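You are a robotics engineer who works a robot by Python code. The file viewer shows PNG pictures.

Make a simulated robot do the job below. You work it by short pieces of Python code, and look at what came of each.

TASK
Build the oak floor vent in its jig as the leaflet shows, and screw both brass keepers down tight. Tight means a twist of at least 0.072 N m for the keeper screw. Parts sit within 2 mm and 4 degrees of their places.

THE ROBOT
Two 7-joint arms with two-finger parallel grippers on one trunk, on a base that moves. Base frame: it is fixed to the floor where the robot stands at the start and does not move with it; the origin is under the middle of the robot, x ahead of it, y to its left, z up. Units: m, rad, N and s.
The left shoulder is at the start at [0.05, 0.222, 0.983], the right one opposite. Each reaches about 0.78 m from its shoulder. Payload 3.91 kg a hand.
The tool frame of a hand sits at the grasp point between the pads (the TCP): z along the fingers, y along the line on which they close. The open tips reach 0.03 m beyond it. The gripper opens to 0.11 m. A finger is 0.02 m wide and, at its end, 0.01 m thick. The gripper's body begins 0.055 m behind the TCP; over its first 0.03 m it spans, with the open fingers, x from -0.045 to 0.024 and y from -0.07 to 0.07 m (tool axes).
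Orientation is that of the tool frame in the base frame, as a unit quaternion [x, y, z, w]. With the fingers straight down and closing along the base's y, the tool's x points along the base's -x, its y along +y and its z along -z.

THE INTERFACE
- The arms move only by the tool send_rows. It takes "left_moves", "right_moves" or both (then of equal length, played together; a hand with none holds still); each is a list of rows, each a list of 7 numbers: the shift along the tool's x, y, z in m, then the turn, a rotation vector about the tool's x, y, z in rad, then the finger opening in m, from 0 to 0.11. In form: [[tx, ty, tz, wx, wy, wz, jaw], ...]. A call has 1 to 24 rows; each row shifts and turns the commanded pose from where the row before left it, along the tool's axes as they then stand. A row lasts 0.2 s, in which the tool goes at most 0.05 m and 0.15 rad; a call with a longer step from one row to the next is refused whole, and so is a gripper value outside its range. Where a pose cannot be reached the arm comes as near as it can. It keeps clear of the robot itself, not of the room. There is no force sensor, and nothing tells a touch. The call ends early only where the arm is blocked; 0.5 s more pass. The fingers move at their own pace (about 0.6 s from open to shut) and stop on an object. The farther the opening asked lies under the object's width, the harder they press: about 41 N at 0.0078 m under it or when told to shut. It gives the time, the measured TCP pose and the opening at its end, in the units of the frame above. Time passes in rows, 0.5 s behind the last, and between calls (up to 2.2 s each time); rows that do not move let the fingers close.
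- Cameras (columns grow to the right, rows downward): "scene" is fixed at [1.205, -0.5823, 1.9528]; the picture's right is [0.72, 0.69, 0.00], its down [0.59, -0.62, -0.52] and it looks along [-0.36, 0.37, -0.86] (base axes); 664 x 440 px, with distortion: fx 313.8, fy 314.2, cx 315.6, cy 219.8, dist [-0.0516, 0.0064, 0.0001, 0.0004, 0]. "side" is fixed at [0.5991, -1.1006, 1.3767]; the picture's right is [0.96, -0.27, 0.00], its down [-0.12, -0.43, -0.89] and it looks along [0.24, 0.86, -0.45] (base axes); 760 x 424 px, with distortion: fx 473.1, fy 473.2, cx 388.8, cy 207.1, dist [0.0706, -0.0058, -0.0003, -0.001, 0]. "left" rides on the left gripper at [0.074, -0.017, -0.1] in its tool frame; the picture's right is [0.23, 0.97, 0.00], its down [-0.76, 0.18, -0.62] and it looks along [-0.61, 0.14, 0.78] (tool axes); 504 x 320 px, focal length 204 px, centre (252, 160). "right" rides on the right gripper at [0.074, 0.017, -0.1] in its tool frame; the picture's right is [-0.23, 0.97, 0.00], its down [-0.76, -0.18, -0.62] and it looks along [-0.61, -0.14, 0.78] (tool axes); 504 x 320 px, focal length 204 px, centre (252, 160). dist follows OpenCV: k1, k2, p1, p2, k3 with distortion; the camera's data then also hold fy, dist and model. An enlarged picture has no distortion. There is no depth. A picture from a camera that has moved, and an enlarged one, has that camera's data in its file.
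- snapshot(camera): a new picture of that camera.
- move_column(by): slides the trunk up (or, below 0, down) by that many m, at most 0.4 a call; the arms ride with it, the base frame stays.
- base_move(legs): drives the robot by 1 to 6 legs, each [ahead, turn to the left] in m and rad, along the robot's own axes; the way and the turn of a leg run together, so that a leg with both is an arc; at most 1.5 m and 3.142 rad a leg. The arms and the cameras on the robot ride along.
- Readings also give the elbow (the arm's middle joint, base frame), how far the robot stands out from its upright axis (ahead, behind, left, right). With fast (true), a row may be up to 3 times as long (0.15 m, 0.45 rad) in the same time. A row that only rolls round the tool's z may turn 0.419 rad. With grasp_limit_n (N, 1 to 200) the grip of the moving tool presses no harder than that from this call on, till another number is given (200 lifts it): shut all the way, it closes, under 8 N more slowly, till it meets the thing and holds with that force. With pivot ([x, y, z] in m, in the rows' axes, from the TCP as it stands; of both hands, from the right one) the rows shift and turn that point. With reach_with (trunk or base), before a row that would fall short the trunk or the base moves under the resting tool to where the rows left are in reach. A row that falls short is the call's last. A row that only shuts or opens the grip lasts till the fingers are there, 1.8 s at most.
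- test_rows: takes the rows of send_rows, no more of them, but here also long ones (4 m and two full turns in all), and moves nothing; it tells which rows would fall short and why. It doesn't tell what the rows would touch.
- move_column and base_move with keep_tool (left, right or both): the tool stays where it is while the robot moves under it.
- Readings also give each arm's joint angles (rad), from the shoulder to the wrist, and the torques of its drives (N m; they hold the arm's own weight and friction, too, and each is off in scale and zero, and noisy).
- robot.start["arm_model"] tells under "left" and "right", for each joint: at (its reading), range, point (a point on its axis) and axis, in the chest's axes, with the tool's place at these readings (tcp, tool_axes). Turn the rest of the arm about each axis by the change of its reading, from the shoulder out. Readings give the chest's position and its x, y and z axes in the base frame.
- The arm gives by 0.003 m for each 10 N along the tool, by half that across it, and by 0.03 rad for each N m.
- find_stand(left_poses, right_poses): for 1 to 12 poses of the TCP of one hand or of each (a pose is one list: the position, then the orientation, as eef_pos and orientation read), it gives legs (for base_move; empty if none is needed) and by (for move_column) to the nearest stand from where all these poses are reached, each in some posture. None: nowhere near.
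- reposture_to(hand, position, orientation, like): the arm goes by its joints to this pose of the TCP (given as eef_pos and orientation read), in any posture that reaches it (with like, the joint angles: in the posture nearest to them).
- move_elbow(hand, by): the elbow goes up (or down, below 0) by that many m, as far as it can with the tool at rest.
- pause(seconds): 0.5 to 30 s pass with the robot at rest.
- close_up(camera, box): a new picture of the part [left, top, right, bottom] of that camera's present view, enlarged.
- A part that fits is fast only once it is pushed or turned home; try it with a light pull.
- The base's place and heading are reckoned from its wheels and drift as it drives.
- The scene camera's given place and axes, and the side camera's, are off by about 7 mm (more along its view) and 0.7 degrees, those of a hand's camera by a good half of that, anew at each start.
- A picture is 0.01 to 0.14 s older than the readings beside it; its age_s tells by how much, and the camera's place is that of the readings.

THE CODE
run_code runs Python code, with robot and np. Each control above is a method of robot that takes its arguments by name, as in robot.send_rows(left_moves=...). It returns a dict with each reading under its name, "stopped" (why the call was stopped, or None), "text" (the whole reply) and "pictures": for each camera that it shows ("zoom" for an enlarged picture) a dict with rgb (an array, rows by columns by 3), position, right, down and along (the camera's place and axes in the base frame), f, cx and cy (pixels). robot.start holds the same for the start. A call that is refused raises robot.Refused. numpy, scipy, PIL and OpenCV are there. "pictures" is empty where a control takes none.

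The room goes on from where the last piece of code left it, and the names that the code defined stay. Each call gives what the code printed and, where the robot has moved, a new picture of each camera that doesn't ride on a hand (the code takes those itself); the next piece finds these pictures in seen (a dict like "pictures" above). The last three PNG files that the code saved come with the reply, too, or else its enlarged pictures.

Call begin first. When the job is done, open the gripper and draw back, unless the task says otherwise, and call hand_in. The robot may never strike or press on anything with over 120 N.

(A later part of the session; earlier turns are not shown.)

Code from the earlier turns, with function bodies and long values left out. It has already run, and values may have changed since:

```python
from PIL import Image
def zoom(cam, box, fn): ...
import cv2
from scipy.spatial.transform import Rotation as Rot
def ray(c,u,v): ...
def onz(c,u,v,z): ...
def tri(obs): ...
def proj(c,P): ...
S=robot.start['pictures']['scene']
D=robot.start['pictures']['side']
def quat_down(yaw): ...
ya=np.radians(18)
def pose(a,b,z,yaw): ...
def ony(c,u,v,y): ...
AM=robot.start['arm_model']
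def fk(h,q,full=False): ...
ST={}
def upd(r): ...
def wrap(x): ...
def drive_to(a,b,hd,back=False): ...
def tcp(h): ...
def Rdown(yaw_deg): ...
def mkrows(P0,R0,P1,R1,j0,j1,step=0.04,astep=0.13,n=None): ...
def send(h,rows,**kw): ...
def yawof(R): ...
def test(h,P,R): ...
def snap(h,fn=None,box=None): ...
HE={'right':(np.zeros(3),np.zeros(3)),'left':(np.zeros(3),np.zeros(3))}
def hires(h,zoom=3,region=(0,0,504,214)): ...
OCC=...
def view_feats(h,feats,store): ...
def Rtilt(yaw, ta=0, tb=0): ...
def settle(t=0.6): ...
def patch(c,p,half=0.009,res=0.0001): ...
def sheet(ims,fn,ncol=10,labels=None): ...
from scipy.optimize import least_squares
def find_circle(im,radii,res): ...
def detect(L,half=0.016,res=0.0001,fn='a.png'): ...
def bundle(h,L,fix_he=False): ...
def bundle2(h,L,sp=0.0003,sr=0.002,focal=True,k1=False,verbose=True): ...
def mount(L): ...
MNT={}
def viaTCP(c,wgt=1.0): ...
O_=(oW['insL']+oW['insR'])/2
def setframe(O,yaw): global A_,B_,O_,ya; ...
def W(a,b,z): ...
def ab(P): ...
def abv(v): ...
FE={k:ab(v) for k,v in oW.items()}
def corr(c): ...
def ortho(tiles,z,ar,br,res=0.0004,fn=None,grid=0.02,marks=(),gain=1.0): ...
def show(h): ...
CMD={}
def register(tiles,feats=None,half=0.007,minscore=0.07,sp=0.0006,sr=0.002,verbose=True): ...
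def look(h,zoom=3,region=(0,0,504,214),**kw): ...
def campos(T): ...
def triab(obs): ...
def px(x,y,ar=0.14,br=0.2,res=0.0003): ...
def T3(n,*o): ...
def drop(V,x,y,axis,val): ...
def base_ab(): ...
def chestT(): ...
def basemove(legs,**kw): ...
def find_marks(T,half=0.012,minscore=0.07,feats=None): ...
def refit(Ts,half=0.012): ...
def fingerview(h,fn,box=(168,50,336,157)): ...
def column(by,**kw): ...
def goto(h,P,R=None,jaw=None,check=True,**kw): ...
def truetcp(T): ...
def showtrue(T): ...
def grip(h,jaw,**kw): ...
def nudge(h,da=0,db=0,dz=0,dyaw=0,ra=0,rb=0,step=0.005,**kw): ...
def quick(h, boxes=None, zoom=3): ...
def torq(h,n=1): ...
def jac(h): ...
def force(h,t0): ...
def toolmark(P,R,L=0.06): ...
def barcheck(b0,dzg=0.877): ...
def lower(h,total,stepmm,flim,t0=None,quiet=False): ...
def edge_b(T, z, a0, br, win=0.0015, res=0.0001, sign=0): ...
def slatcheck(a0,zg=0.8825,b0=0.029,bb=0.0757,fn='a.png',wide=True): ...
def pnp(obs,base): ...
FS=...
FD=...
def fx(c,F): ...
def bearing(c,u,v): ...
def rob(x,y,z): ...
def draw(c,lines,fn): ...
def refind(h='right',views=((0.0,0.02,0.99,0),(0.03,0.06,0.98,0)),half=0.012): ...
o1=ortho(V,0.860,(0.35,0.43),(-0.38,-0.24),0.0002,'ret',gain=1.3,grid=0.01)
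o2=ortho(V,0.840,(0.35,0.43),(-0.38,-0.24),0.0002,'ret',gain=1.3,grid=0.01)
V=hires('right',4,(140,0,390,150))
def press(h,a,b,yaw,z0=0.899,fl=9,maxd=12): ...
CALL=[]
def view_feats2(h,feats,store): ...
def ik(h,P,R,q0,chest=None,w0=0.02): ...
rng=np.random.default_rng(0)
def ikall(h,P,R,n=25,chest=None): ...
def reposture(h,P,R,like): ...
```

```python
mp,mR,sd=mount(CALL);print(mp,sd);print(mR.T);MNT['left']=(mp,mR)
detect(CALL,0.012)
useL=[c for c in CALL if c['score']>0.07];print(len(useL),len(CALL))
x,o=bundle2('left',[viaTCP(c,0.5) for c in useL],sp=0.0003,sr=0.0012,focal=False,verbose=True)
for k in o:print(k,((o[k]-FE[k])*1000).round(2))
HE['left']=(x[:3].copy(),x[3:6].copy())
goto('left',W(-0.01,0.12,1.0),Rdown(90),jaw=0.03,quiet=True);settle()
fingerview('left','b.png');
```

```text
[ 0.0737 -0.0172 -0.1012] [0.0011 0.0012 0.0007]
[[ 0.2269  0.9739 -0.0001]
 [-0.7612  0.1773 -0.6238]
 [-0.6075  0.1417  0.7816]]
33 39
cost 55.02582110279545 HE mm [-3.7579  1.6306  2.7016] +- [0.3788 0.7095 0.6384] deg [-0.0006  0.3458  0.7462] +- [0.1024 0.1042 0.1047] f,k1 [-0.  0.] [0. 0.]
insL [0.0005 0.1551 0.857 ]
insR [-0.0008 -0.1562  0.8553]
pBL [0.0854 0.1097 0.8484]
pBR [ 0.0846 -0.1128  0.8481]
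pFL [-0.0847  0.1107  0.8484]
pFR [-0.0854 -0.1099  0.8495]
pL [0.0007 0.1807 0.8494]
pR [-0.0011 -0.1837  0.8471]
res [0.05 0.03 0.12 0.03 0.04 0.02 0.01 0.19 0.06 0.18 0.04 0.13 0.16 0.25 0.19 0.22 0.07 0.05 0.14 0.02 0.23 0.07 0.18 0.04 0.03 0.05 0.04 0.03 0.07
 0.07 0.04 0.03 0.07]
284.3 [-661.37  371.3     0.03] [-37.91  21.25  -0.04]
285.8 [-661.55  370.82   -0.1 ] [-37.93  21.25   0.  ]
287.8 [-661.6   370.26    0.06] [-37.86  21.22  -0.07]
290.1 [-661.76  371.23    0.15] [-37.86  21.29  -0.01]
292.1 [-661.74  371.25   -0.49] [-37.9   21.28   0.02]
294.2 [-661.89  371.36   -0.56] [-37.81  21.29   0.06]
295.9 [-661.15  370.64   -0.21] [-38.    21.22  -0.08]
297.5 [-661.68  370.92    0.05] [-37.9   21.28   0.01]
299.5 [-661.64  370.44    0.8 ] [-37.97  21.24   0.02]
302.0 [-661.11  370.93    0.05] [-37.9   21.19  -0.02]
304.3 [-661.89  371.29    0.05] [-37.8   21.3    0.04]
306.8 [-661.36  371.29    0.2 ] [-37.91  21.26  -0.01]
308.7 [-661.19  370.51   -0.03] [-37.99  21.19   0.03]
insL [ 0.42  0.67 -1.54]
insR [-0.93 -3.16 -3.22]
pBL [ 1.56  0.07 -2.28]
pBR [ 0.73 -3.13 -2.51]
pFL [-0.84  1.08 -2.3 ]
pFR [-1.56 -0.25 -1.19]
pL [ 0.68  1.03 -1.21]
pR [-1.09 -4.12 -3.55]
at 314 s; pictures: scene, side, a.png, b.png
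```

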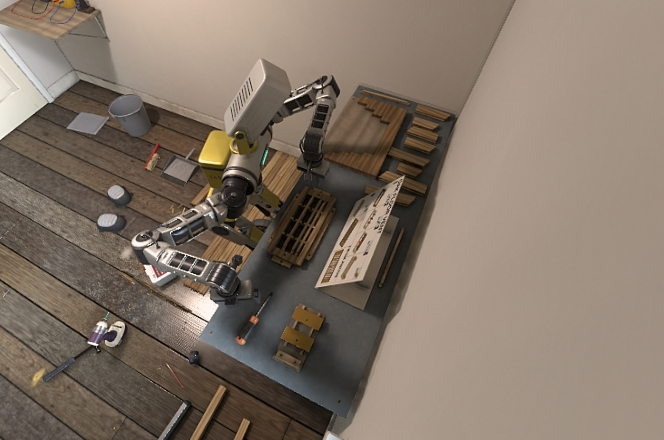

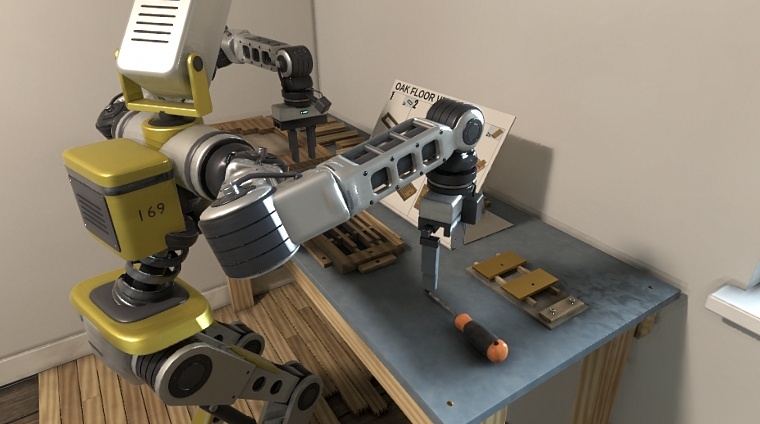

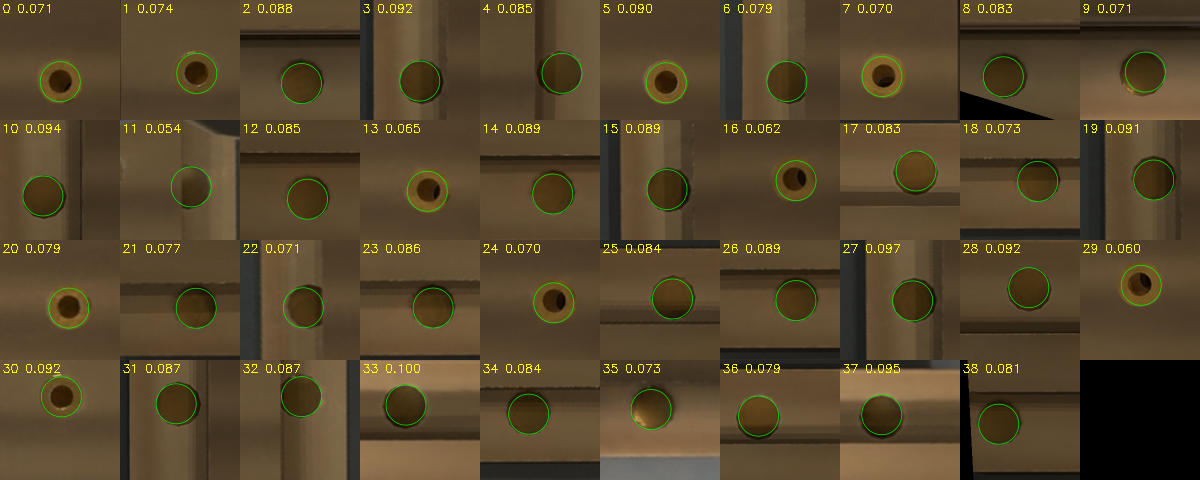

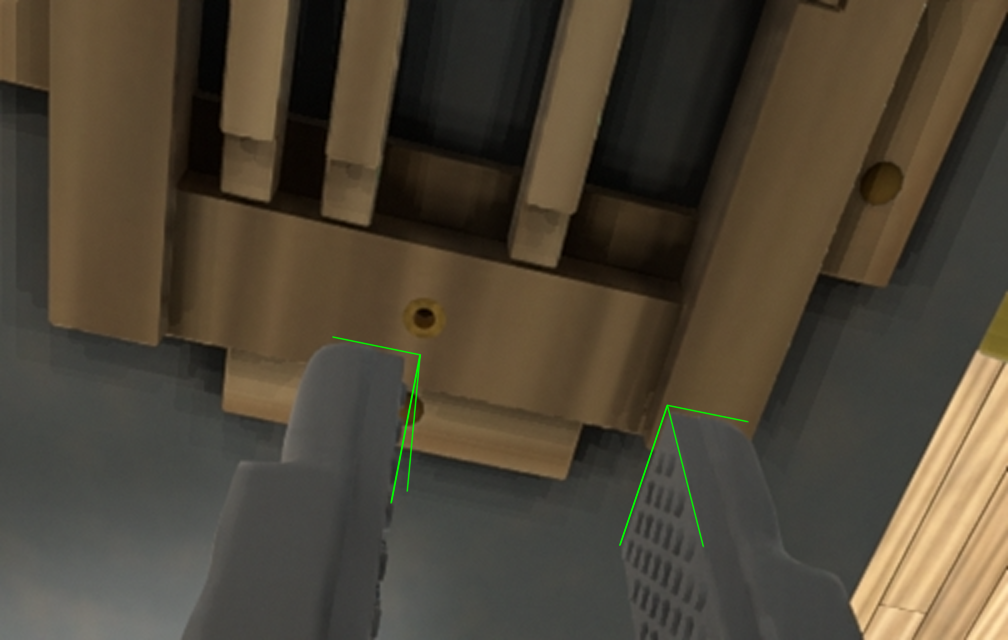

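```python
def bundle3(h,L,sp=0.0003,sr=0.0012):
    vs=sorted(set(c['view'] for c in L));pre=[]
    for c in L:
        Rc=np.stack([c['right'],c['down'],c['along']],1);U,_,Vt=np.linalg.svd(Rc);Rc=U@Vt
        pre.append((np.array(FE[c['feat']]),vs.index(c['view']),Rc,np.array(c['position']),(c['uv']-[c['cx'],c['cy']])/c['f'],c['tcp'][0]))
    def f(x):
        out=[];V=x[12:].reshape(-1,6);Rh=Rot.from_rotvec(x[3:6]).as_matrix();RV=Rot.from_rotvec(V[:,3:]).as_matrix();Rg_=Rot.from_rotvec(x[9:12]).as_matrix()
        for p_,j,Rc,p,xy,T in pre:
            P=W(*(Rg_@(p_-[0,0,.85])+[0,0,.85]+x[6:9]));P=T+RV[j].T@(P-T-V[j,:3])
            Q=(Rc@Rh).T@(P-p-Rc@x[:3]);out+=list((Q[:2]/Q[2]-xy)*Q[2]*1000/0.15)
        return np.concatenate([out,x[:3]/0.004,x[3:6]/0.007,x[6:9]/0.001,x[9:12]/0.001,(V[:,:3]/sp).ravel(),(V[:,3:]/sr).ravel()])
    s=least_squares(f,np.concatenate([HE[h][0],HE[h][1],np.zeros(6+6*len(vs))]),x_scale=0.001,loss='soft_l1',f_scale=2)
    print(s.cost,s.x[:3]*1000,np.degrees(s.x[3:6]),'global',s.x[6:9]*1000,np.degrees(s.x[9:12]));print(np.linalg.norm(s.fun[:2*len(L)].reshape(-1,2),axis=1).round(1)*0.15)
    return s.x
def detect(L,half=0.016,res=0.0001,fn=None):
    for c in L:
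        p=FE[c['feat']];im=patch(c,p,half,res)
        x,y,s=find_circle(im,[0.0022,0.0043] if c['feat'].startswith('ins') else [0.0042],res)
        P=W(p[0]+half-y*res,p[1]+half-x*res,p[2]);c['uv']=proj(corr(c),P)[0];c['score']=s
detect(CALL,0.008);useL=[c for c in CALL if c['score']>0.07];print(len(useL))
x=bundle3('left',[viaTCP(c,0.5) for c in useL])
HE['left']=(x[:3].copy(),x[3:6].copy())
fingerview('left','b.png');
```

```text
38
41.858035145598066 [-3.122   2.3565  3.2721] [0.0557 0.3692 0.4523] global [-0.0799  0.098   0.1758] [-0.0191 -0.0141 -0.0321]
[0.06  0.06  0.3   0.135 0.045 0.225 0.195 0.15  0.36  0.06  0.12  0.09  0.15  0.21  0.21  0.15  0.18  0.06  0.12  0.21  0.045 0.03  0.03  0.135
 0.045 0.195 0.15  0.075 0.12  0.045 0.135 0.105 0.06  0.045 0.09  0.06  0.09  0.045]
at 314 s; pictures: b.png
```

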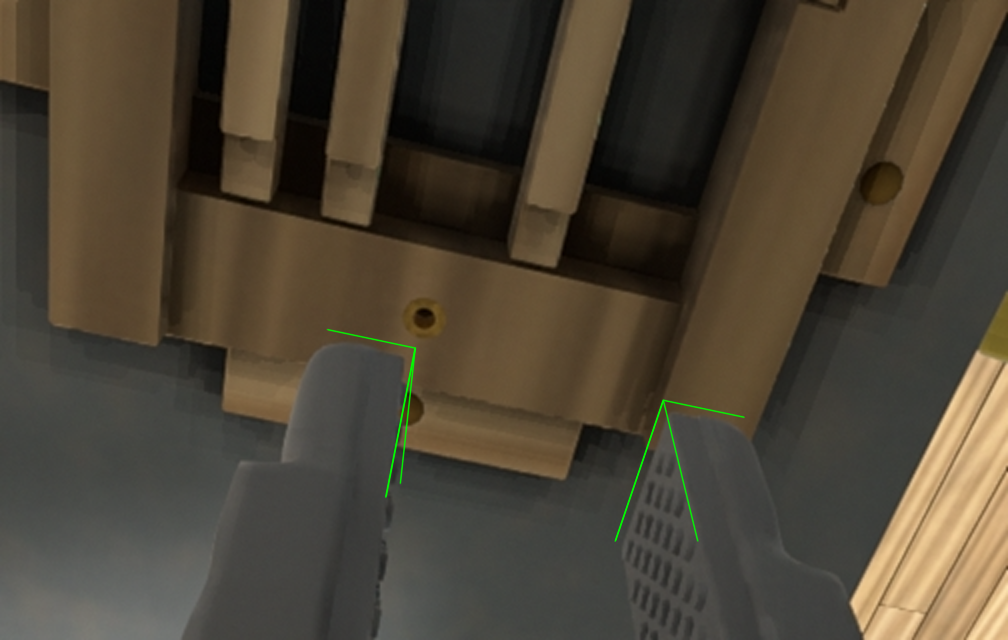

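```python
goto('left',W(-0.05,0.33,1.05),Rdown(60),jaw=0.11)
goto('right',W(0.0,-0.27,1.03),Rdown(-60))
print(ST['stands out'])
basemove([[-0.15,0],[0,np.radians(-91.5)],[-0.35,0]])
```

```text
err mm [-0.31  0.87 -0.5 ] rot deg [-0.13 -0.3   0.43] left ab [ -50.3  330.9 1049.5] yaw 60.43 z-axis [ 0.005 -0.002 -1.   ] jaw 0.1096 q [2.028, 0.86, -1.41, 2.058, -1.052, 1.854, -1.08] elb [-0.212  0.553  1.147]
err mm [-0.86  2.33 -0.2 ] rot deg [-0.02  0.16 -0.06] right ab [  -0.9 -267.7 1029.8] yaw -60.06 z-axis [-0.003 -0.    -1.   ] jaw 0.1101 q [0.929, 2.206, -0.531, 2.22, -0.976, 1.717, -1.55] elb [-0.251 -0.402  1.167]
[0.383, 0.293, 0.498, 0.537]
base None (-0.5491, 0.3586, -73.11)
at 325 s; pictures: scene, side
```

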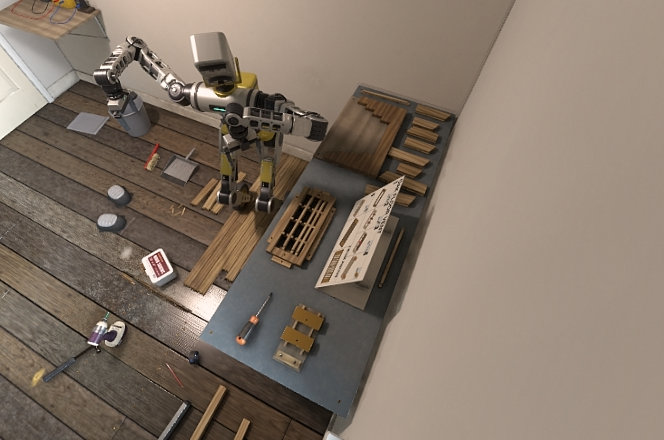

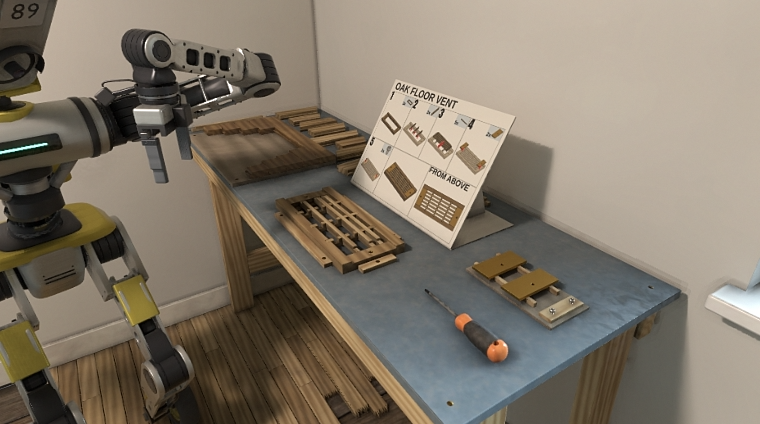

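```python
O_ref=(O_.copy(),ya)
w5=[fx(zoom('scene',b,'x.png'),FS) for b in([300,140,400,206],[370,140,470,206],[330,80,430,146],[370,180,470,246],[300,180,400,246],[380,90,480,156])]
ortho(w5,0.860,(-0.14,0.46),(0.1,0.96),0.0008,'a.png',gain=1.5,grid=0.04)
d5=fx(zoom('side',[190,95,400,200],'b.png'),FD)
basemove([[0,np.radians(51)]]);a_,b_,hd=base_ab()
basemove([[(-0.312-a_)/np.cos(np.radians(hd)),0]])
```

```text
base None (-0.5498, 0.3582, -24.01)
base None (-0.3192, 0.256, -24.18)
at 330 s; pictures: scene, side, x.png, a.png, b.png
```

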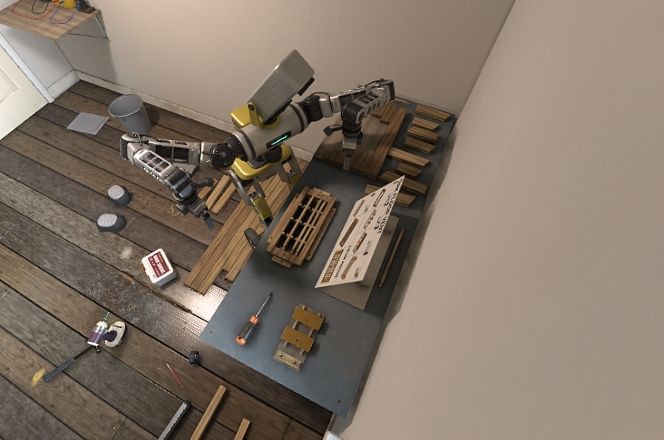

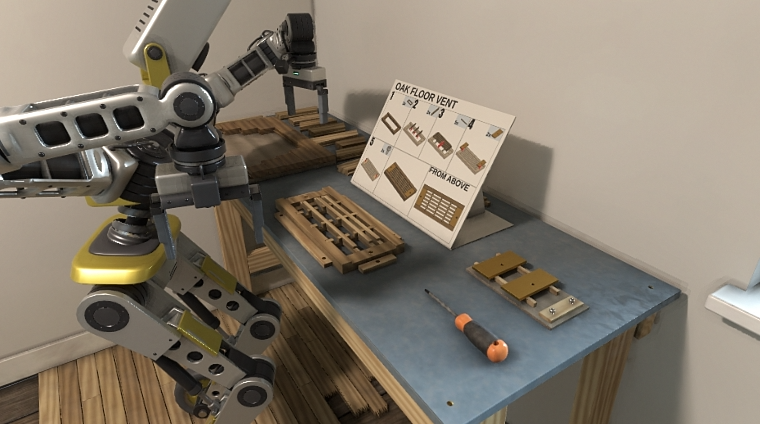

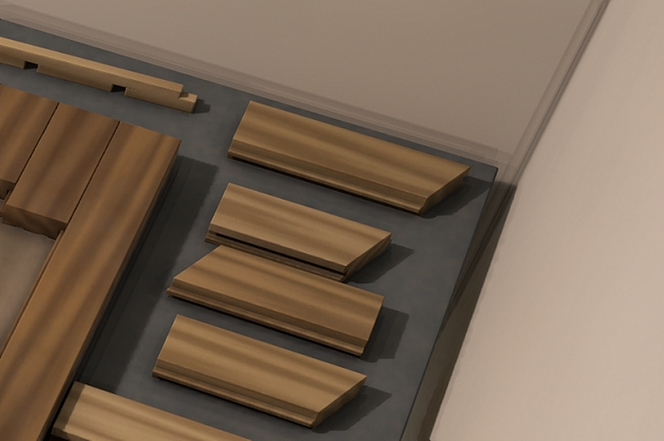

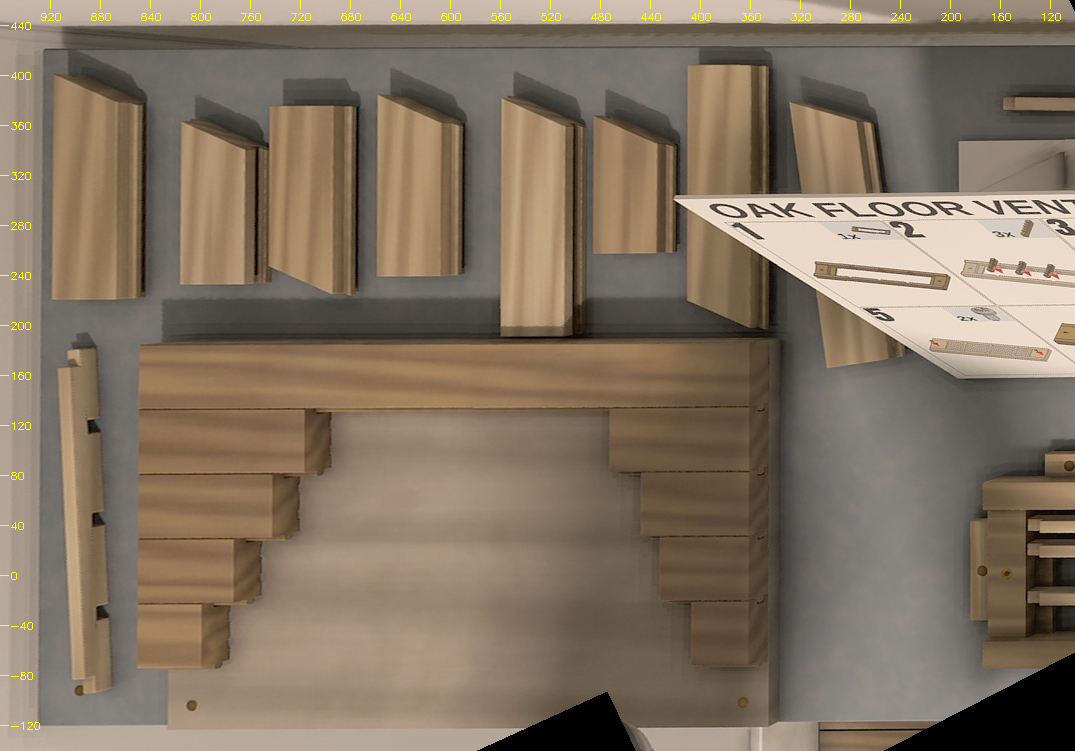

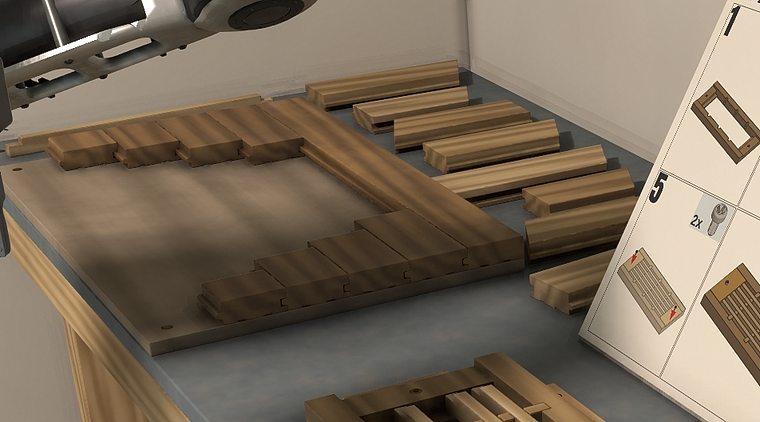

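```python
goto('left',W(0.0,0.06,1.0),Rdown(0),quiet=True);settle()
T=hires('left',2.5,(0,0,504,128))
ortho(T,0.858,(-0.1,0.12),(-0.2,0.22),0.0005,'a.png',gain=1.3,marks=[FE[k][:2] for k in FE])
print({k:((v-FE[k][:2])*1000).round(1) for k,v in find_marks(T,0.018).items()})
```

```text
{'insL': array([-11.4,  11.5]), 'insR': array([-0.3, 11.2]), 'pL': array([-12. ,  11.7]), 'pR': array([ 0.5, 11.1])}
at 332 s; pictures: scene, side, a.png
```

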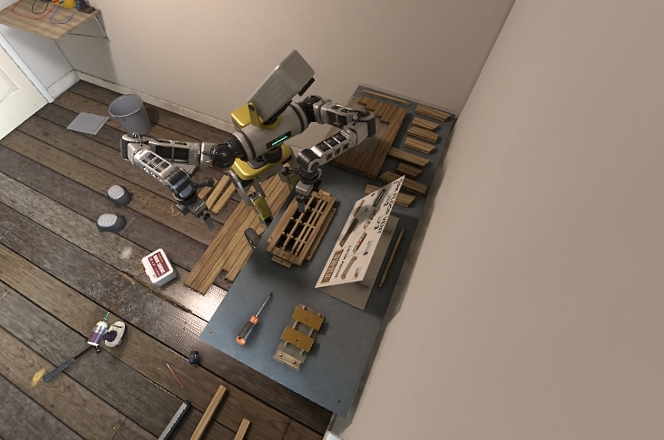

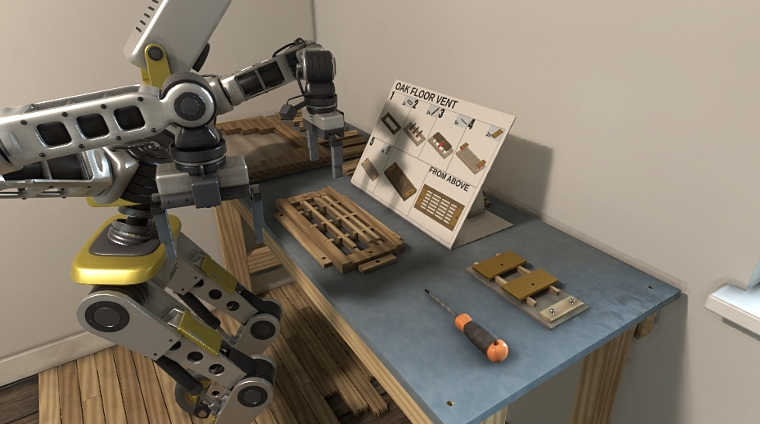

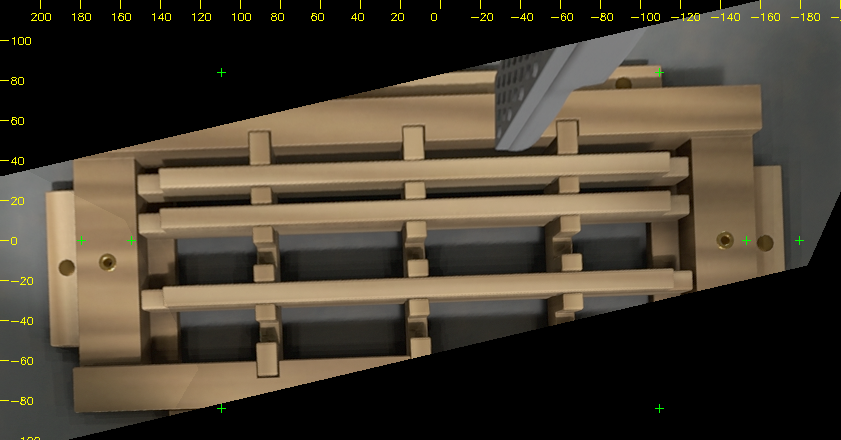

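```python
def rz(t): return Rot.from_euler('z',t).as_matrix()
ya_p=O_ref[1]+np.radians(0.1517);O_p=O_ref[0]-rz(ya_p)@np.array([-0.00094,-0.0014,0])
FSb={k:(rz(-ya_p)@(v-O_p) if k=='position' else rz(-ya_p)@v) for k,v in FS.items()}
FDb={k:(rz(-ya_p)@(v-O_p) if k=='position' else rz(-ya_p)@v) for k,v in FD.items()}
def zf(cam,box,fn=None):
    c=dict(robot.close_up(camera=cam,box=[float(x) for x in box])['pictures']['zoom']);F=FSb if cam=='scene' else FDb
    c.update({k:(rz(ya)@v+O_ if k=='position' else rz(ya)@v) for k,v in F.items()})
    if fn: Image.fromarray(c['rgb']).save(fn)
    return c
def boxat(cam,P,w):
    F=FSb if cam=='scene' else FDb;c0=S if cam=='scene' else D
    Q=np.stack([F['right'],F['down'],F['along']])@(np.array(P)-F['position']);m=Q[:2]/Q[2];r2=m@m;k=c0['dist'];m=m*(1+k[0]*r2+k[1]*r2*r2)
    u,v=c0['cx']+c0['f']*m[0],c0['cy']+c0['f']*m[1];H,Wd=c0['rgb'].shape[:2];hh=w*H/Wd
    x=np.clip(u-w/2,0,Wd-w);y=np.clip(v-hh/2,0,H-hh);return [x,y,x+w,y+hh]
def zat(cam,P,w,fn=None): return zf(cam,boxat(cam,P,w),fn)
refit([T],0.018)
Ts=refind('left',((0.0,0.05,0.99,0),(0.0,0.10,0.98,20)),0.006)
goto('left',W(0.1,0.45,1.02),Rdown(10),jaw=0.034,quiet=True)
Rg=Rtilt(2.3,0,14)
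print(test('left',W(0.05,0.84,0.99),Rg))
goto('left',W(0.06,0.84,0.99),Rg);settle()
V=hires('left',2.5,(0,0,504,200));print(campos(V))
o1=ortho(V,0.860,(-0.13,0.22),(0.82,1.0),0.0004,'ret',gain=1.3,grid=0.02)
o2=ortho(V,0.840,(-0.13,0.22),(0.82,1.0),0.0004,'ret',gain=1.3,grid=0.02)
Image.fromarray(np.hstack([o1,o2])).save('a.png');snap('left','b.png');
```

```text
{'insL': array([-11.4,  11.5]), 'insR': array([-0.3, 11.2]), 'pL': array([-12. ,  11.7]), 'pR': array([ 0.5, 11.1])}
shift mm [-5.7983 11.388 ] deg 2.022447191312387
{'insL': array([-0.1,  0.1]), 'insR': array([ 0.2, -0.4]), 'pL': array([0.2, 0.2]), 'pR': array([ 0.1, -0.5])}
{'insL': array([-0.4,  0.1]), 'pFL': array([-0.5,  0.2]), 'pL': array([-0.2,  0.2])}
shift mm [-0.0516  0.03  ] deg 0.0426605713154177
left ab [ -0.2 100.7 980.4] yaw 20.17 z-axis [ 0.004 -0.002 -1.   ] jaw 0.1096 q [1.927, 0.274, -1.531, 1.861, -1.208, 1.604, -0.735] elb [0.116 0.364 1.156]
(-0.2977, 0.254, -25.96)
left hand would fall short: row 1, 2, 3, 4, 5, 6, 7, 8, 9, 10 (row 1: joint 6 at its end (1 is at the shoulder); short by 0.038 m and 0.035 rad; another posture of the arm reaches the last pose; with reach_with the robot looks for a place from which the rows are in reach)
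Traceback (most recent call last):
  File "code70", line 21, in <module>
    goto('left',W(0.06,0.84,0.99),Rg);settle()
    ~~~~^^^^^^^^^^^^^^^^^^^^^^^^^^^^^
  File "code22", line 9, in goto
    if 'every row' not in t: raise RuntimeError(t)
                             ^^^^^^^^^^^^^^^^^^^^^
RuntimeError: left hand would fall short: row 1, 2, 3, 4, 5, 6, 7, 8, 9, 10 (row 1: joint 6 at its end (1 is at the shoulder); short by 0.038 m and 0.035 rad; another posture of the arm reaches the last pose; with reach_with the robot looks for a place from which the rows are in reach)
at 338 s; pictures: scene, side, 1069_zoom.png, 1070_zoom.png, 1071_zoom.png
```

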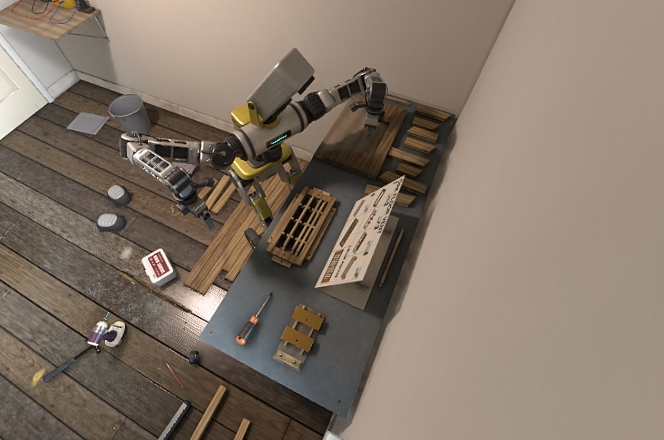

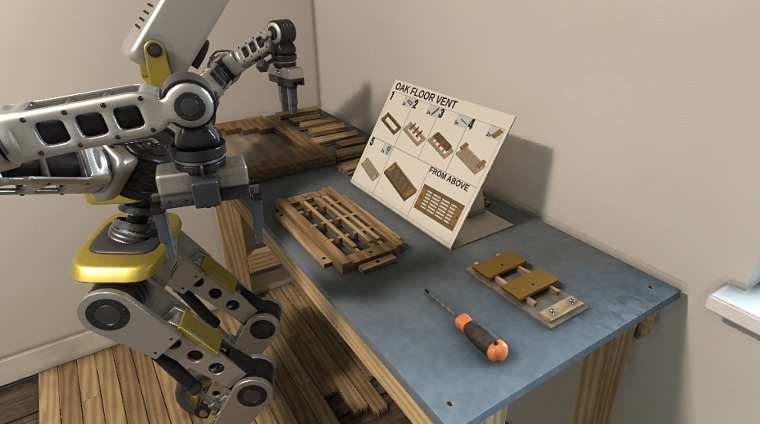

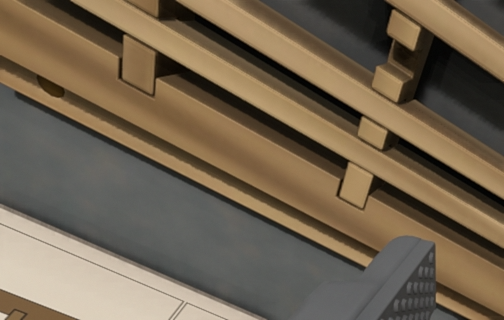

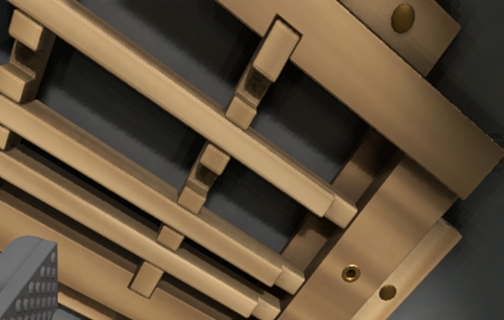

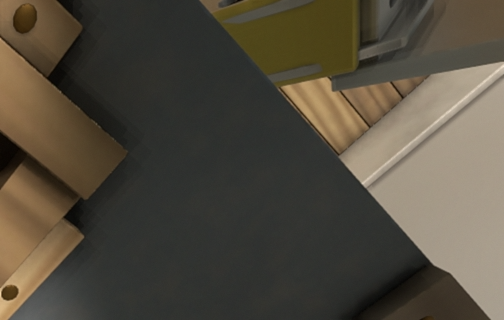

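```python
show('left')
goto('left',W(0.1,0.45,0.96),Rdown(90),jaw=0.034)
Rg=Rtilt(182.3,0,14)
print(test('left',W(0.06,0.70,0.96),Rtilt(182.3,0,7)))
goto('left',W(0.06,0.70,0.96),Rtilt(182.3,0,7))
goto('left',W(0.05,0.85,0.97),Rg,step=0.025);settle()
V=hires('left',2.5,(0,0,504,200));print(campos(V))
o1=ortho(V,0.860,(-0.13,0.22),(0.82,1.0),0.0004,'ret',gain=1.3,grid=0.02)
o2=ortho(V,0.840,(-0.13,0.22),(0.82,1.0),0.0004,'ret',gain=1.3,grid=0.02)
Image.fromarray(np.hstack([o1,o2])).save('a.png');snap('left','b.png');
```

```text
left ab [  97.8  450.9 1017.7] yaw 10.23 z-axis [ 0.  0. -1.] jaw 0.0336 q [2.601, 1.541, -2.007, 2.222, -1.162, 2.014, -1.742] elb [-0.009  0.686  1.076]
err mm [-0.15  0.61 -3.2 ] rot deg [-0.03 -0.16  0.18] left ab [ 99.8 450.6 956.8] yaw 90.18 z-axis [ 0.003 -0.    -1.   ] jaw 0.0336 q [2.377, 1.641, -1.979, 2.321, -1.332, 1.894, -0.379] elb [-0.022  0.695  1.052]
every row is in reach
err mm [-1.8   1.67 -2.6 ] rot deg [-0.17 -0.11  0.44] left ab [ 58.2 701.7 957.4] yaw -177.28 z-axis [ 0.001  0.119 -0.993] jaw 0.0336 q [1.433, 2.328, -1.227, 2.049, -1.492, 1.763, 0.236] elb [-0.227  0.715  1.095]
err mm [-2.17  1.3  -2.6 ] rot deg [-0.29  0.03  0.22] left ab [ 47.8 851.3 967.4] yaw -177.55 z-axis [-0.001  0.237 -0.971] jaw 0.0336 q [1.363, 2.327, -1.236, 1.58, -1.658, 1.688, -0.246] elb [-0.22   0.717  1.1  ]
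[0.116  0.8482 1.0695]
at 346 s; pictures: scene, side, a.png, b.png
```

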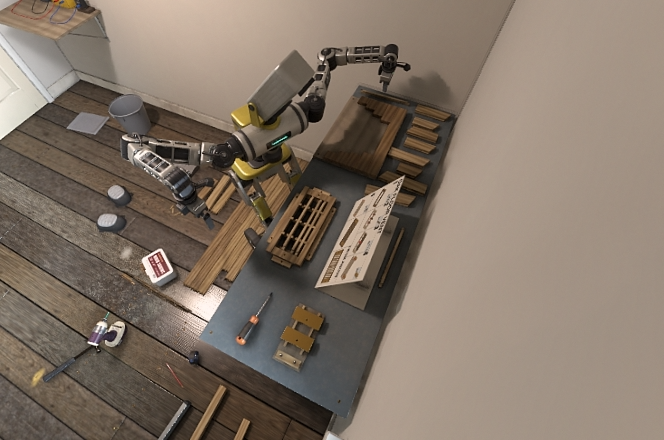

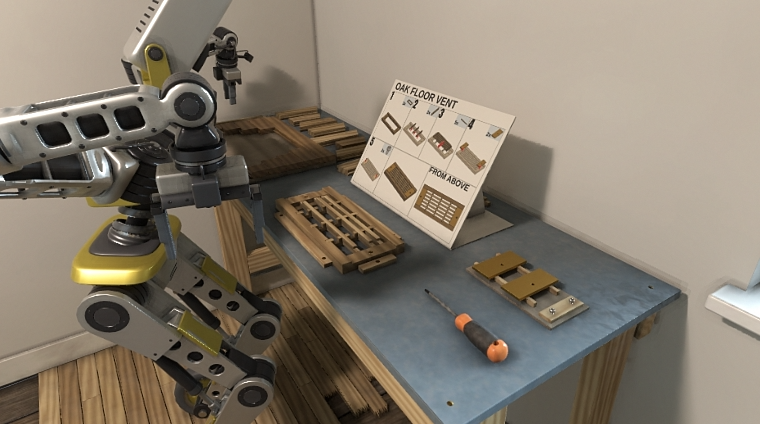

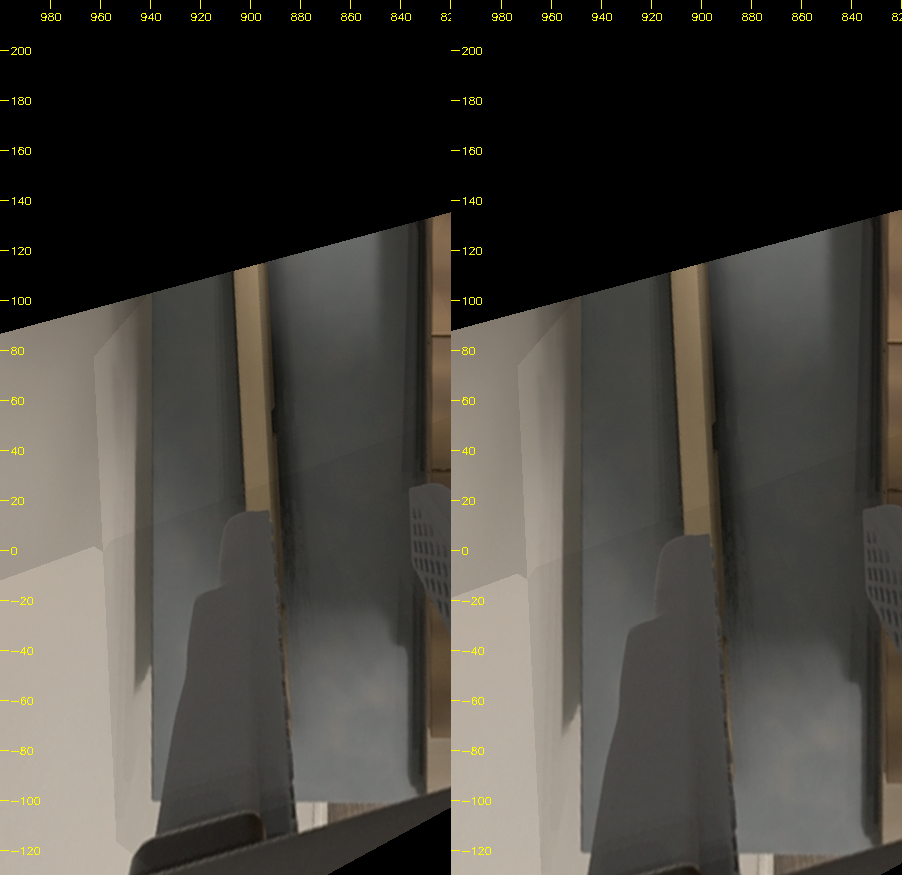

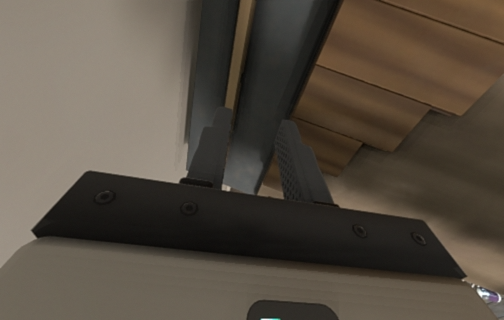

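```python
ERR={'left':[],'right':[]}
_goto1=goto
def goto(h,P,R=None,jaw=None,**kw):
    if h not in CMD: ERR[h]=[]
    r=_goto1(h,P,R,jaw,**kw);ERR[h].append(tcp(h)[0]-CMD[h][0]);return r
def resync(h,n=3):
    e=np.mean(ERR[h][-n:],0);CMD[h]=(CMD[h][0]+e,CMD[h][1]);ERR[h]=[x-e for x in ERR[h]];print('resync',(abv(e)*1000).round(1))
Rg=Rot.from_euler('z',2.8,degrees=True).as_matrix()@Rtilt(180,0,14)
tip=W(0.063,0.8968,0.8528)
for d in(0.10,0.085,0.07): goto('left',tip-Rg[:,2]*d,Rg,step=0.015,quiet=True)
resync('left');goto('left',tip-Rg[:,2]*0.06,Rg,step=0.015);settle()
V=hires('left',3,(84,0,420,160));P,R=showtrue(V);print(campos(V))
o1=ortho(V,0.860,(0.02,0.15),(0.86,0.93),0.0002,'ret',gain=1.5,grid=0.01)
o2=ortho(V,0.840,(0.02,0.15),(0.86,0.93),0.0002,'ret',gain=1.5,grid=0.01)
Image.fromarray(np.hstack([o1,o2])).save('a.png');zat('scene',(0.05,0.85,0.93),110,'b.png');
```

```text
resync [-2.1  0.4 -3.3]
err mm [0.33 0.63 0.58] rot deg [ 0.23 -0.3   0.04] left ab [ 64.  882.9 911.6] yaw -177.16 z-axis [-0.007  0.246 -0.969] jaw 0.0336 q [1.4, 2.253, -1.412, 1.452, -1.705, 1.534, -0.284] elb [-0.2    0.724  1.082]
true tcp [ 63.4  881.89 911.07] tip [ 63.21 889.26 881.99] yaw -177.17 zaxis deg [-0.35 14.08]
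[0.1322 0.8795 1.0133]
at 350 s; pictures: scene, side, a.png, b.png
```

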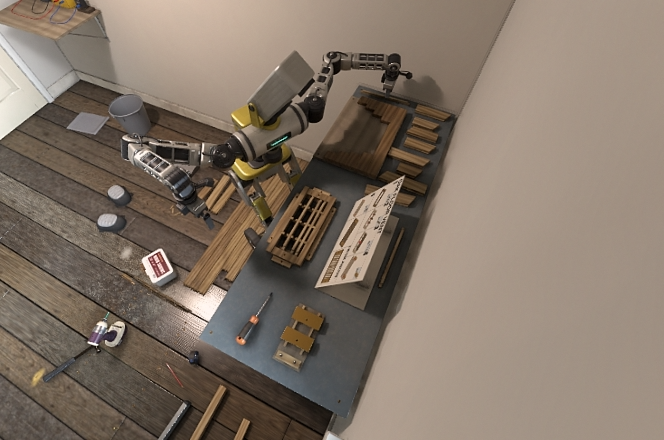

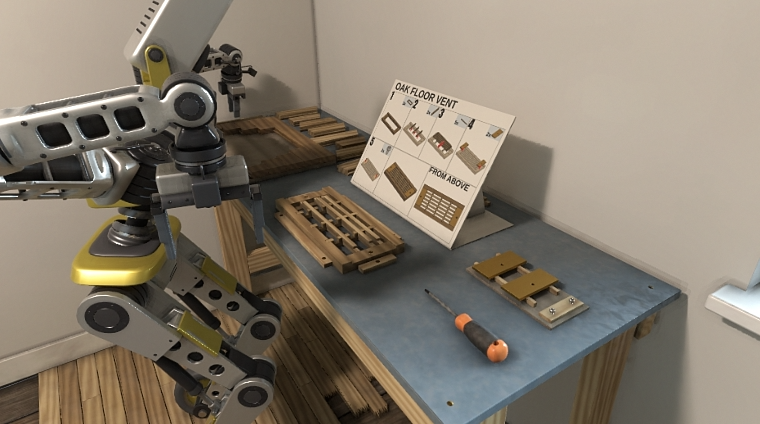

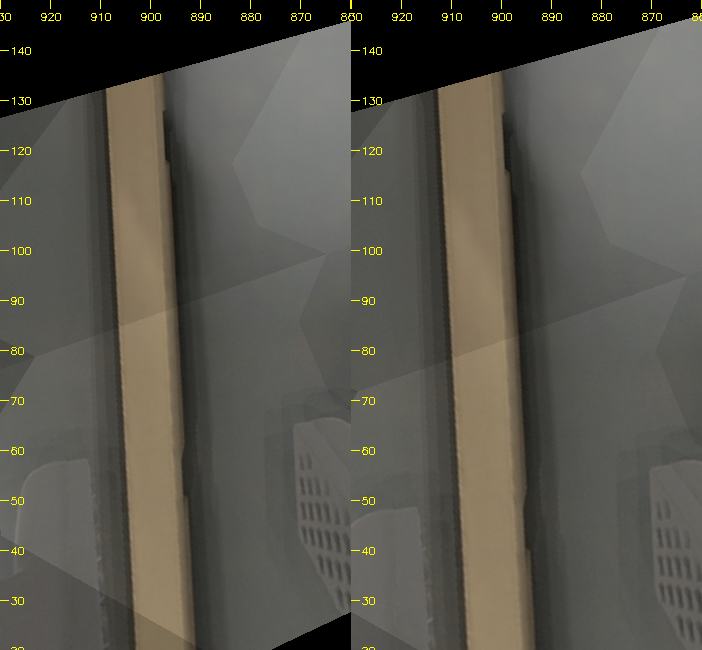

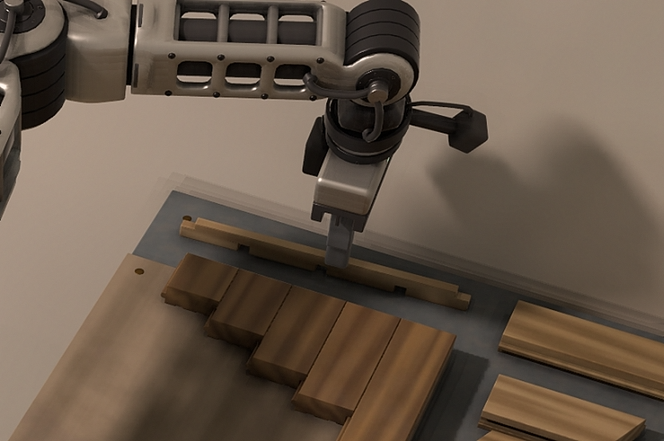

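```python
tip=W(0.063,0.8974,0.8528)
goto('left',tip-Rg[:,2]*0.05,Rg,step=0.01,quiet=True);t0=torq('left',2)
goto('left',tip-Rg[:,2]*0.04,Rg,step=0.005,quiet=True);print(force('left',t0))
goto('left',tip-Rg[:,2]*0.03,Rg,step=0.005);print(force('left',t0))
for j in(0.022,0.017,0.012): grip('left',j)
grip('left',0.0);print(force('left',t0))
goto('left',tip-Rg[:,2]*0.10,Rg,step=0.01);print(force('left',t0))
zat('scene',(0.05,0.85,0.93),110,'b.png');snap('left','a.png',[140,0,308,160]);
```

```text
[ 1.   0.9 -0.3]
err mm [-0.22  0.83  0.89] rot deg [ 0.23 -0.3   0.04] left ab [ 63.1 891.  882.8] yaw -177.16 z-axis [-0.007  0.246 -0.969] jaw 0.0336 q [1.424, 2.243, -1.51, 1.426, -1.71, 1.452, -0.291] elb [-0.199  0.726  1.075]
[ 1.2  0.9 -0.7]
jaw 0.0213
jaw 0.0165
jaw 0.0115
jaw 0.0088
[ 0.4  0.6 -0. ]
err mm [0.14 0.17 0.67] rot deg [ 0.19  0.18 -0.02] left ab [ 64.3 873.4 950.5] yaw -177.22 z-axis [-0.015  0.245 -0.969] jaw 0.0088 q [1.368, 2.25, -1.295, 1.457, -1.696, 1.637, -0.284] elb [-0.198  0.721  1.096]
[-0.4  0.9 -0.1]
at 357 s; pictures: scene, side, b.png, a.png
```

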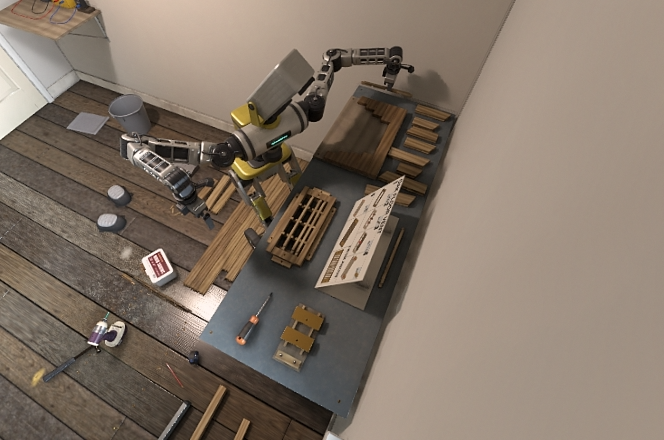

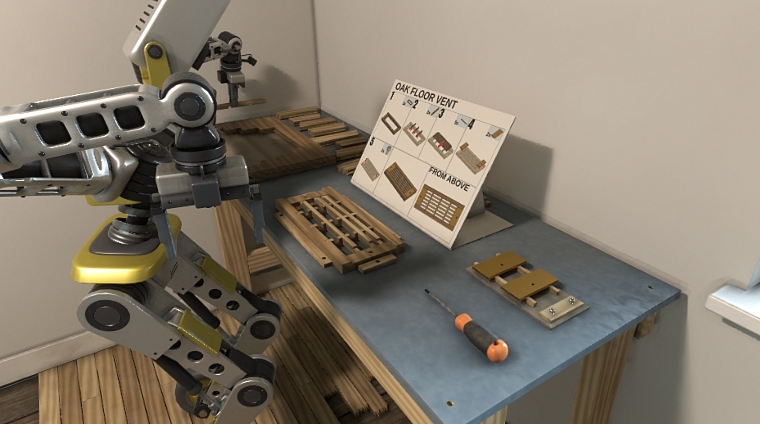

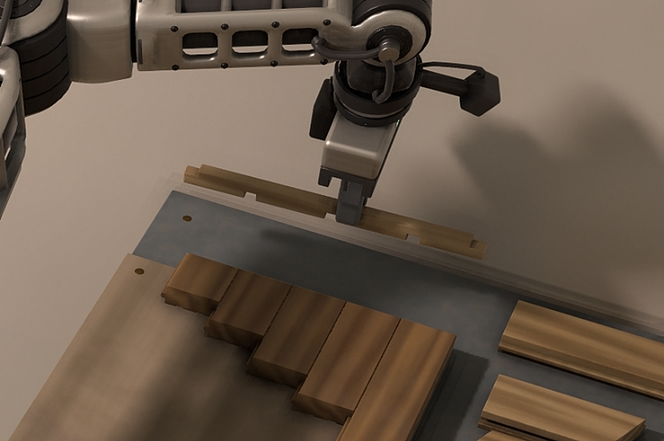

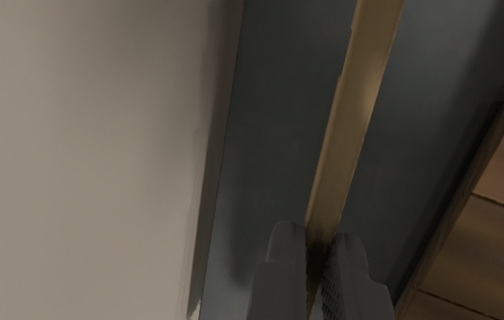

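```python
goto('left',W(0.12,0.68,0.955),Rdown(180),quiet=True)
goto('left',W(0.13,0.48,0.955),Rdown(90),quiet=True)
goto('left',W(0.07,0.25,0.95),Rdown(90),quiet=True)
goto('left',W(0.0,-0.0155,0.94),Rdown(90))
goto('left',W(0.0,-0.0155,0.92),Rdown(90),step=0.01,quiet=True);resync('left',2)
goto('left',W(0.0,-0.0155,0.909),Rdown(90),step=0.01);settle()
def slatcheckL(a0,zg=0.8825,b0=-0.0155,bb=-0.0743,fn='a.png'):
    V=hires('left',4,(114,0,364,150));V.append(snap('left',box=[205,5,289,58.3]))
    P,R=showtrue(V);ztop=P[2]-zg+0.860;zb=ztop-0.02;print('slat top %.1f bottom %.1f'%(ztop*1000,zb*1000),'cam',campos(V))
    br=(b0-0.066,b0-0.008);p=ab(P)
    print('slat -a top edge',edge_b(V,ztop,p[0]-0.0049,br),' +a bottom edge',edge_b(V,zb,p[0]+0.0049,br))
    for a_ in(0.0523,0.074,-0.0523,-0.074):
        try: print('rail',a_,edge_b(V,0.864,a_,(b0-0.05,b0+0.005),0.0015))
        except Exception as e: pass
    o1=ortho(V,zb,(a0-0.022,a0+0.022),(bb-0.015,bb+0.015),0.00007,'ret',gain=1.6,grid=0.005)
    o2=ortho(V,0.864,(a0-0.022,a0+0.022),(bb-0.015,bb+0.015),0.00007,'ret',gain=1.6,grid=0.005)
    Image.fromarray(np.hstack([o1,o2])).save(fn);return V
V=slatcheckL(0.0)
zat('side',(0,-0.06,0.87),140,'b.png');
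```

```text
err mm [2.36 4.06 2.  ] rot deg [-0.12 -0.23  0.34] left ab [  2.4 -11.4 942. ] yaw 90.34 z-axis [ 0.004 -0.002 -1.   ] jaw 0.0087 q [1.689, -0.084, -1.449, 1.389, -1.477, 1.702, 0.375] elb [0.086 0.261 1.094]
resync [2.9 2.7 1.3]
err mm [ 0.42 -1.51  0.  ] rot deg [-0.09 -0.07  0.18] left ab [  0.4 -17.  909. ] yaw 90.18 z-axis [ 0.001 -0.002 -1.   ] jaw 0.0087 q [1.635, -0.091, -1.497, 1.396, -1.522, 1.649, 0.38] elb [0.087 0.259 1.075]
true tcp [  0.15 -16.99 909.13] tip [  0.19 -17.06 879.13] yaw 90.20 zaxis deg [ 0.07 -0.12]
slat top 886.6 bottom 866.6 cam [ 0.0197 -0.0859  1.0094]
slat -a top edge (np.float64(-4.4), np.float64(0.316), 0.029)  +a bottom edge (np.float64(4.96), np.float64(0.105), 0.015)
rail 0.0523 (np.float64(52.63), np.float64(-0.131), 0.025)
rail 0.074 (np.float64(74.31), np.float64(-0.06), 0.008)
rail -0.0523 (np.float64(-52.72), np.float64(-0.195), 0.005)
rail -0.074 (np.float64(-74.18), np.float64(-0.176), 0.031)
at 368 s; pictures: scene, side, a.png, b.png
```

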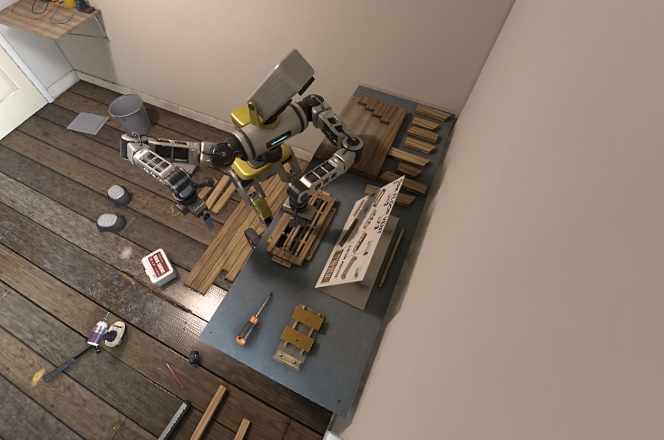

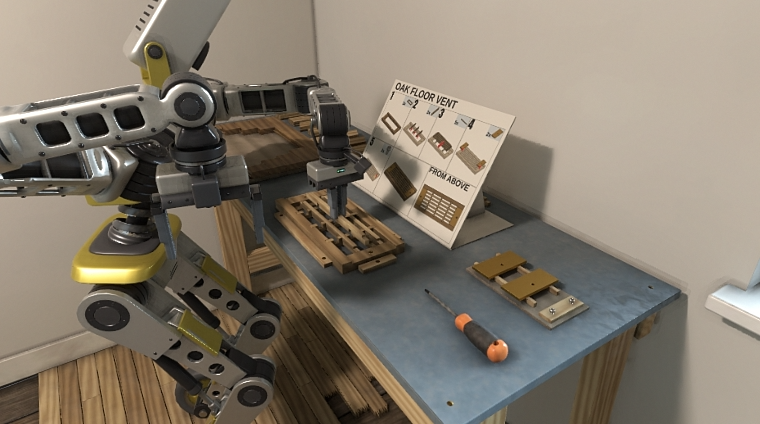

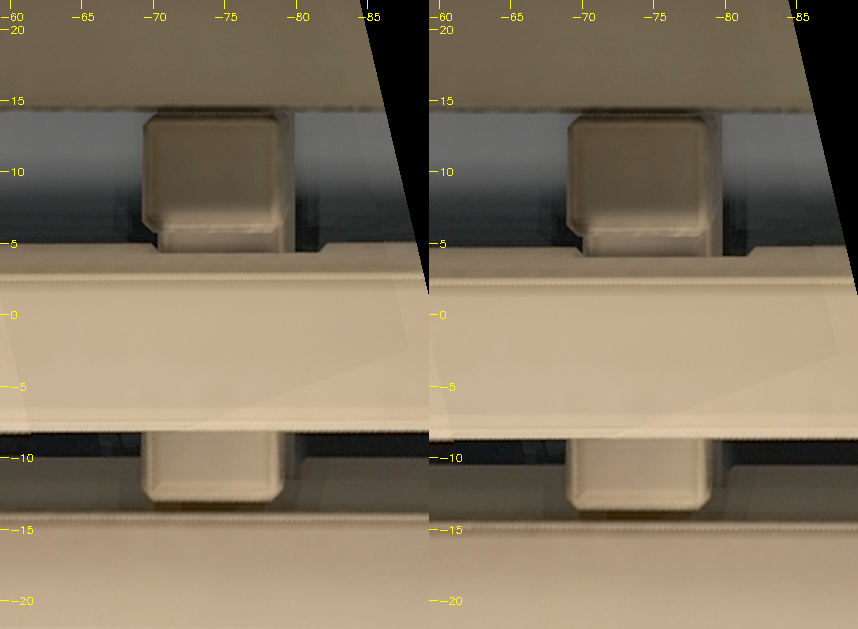

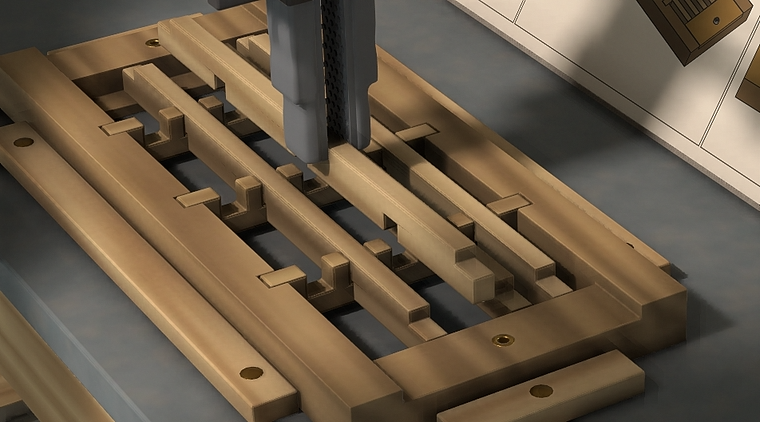

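```python
def slatlines(a0,bc,ztop,col=(0,255,0)):
    prof=[(-0.137,-0.02),(-0.137,-0.007),(-0.124,-0.007),(-0.124,0),(0.124,0),(0.124,-0.007),(0.137,-0.007),(0.137,-0.02),(-0.137,-0.02)]
    return [([W(a0-0.0048,bc+b,ztop+z) for b,z in prof],col)]
c=zat('side',(0,-0.0,0.87),130)
c['rgb']=cv2.resize(c['rgb'],None,fx=1.7,fy=1.7,interpolation=cv2.INTER_CUBIC);c['f']*=1.7;c['cx']*=1.7;c['cy']*=1.7
draw(c,slatlines(0.0002,-0.001,0.8866)+slatlines(-0.019,0.0007,0.864,(255,0,0)),'a.png')
```

```text
at 368 s; pictures: a.png
```

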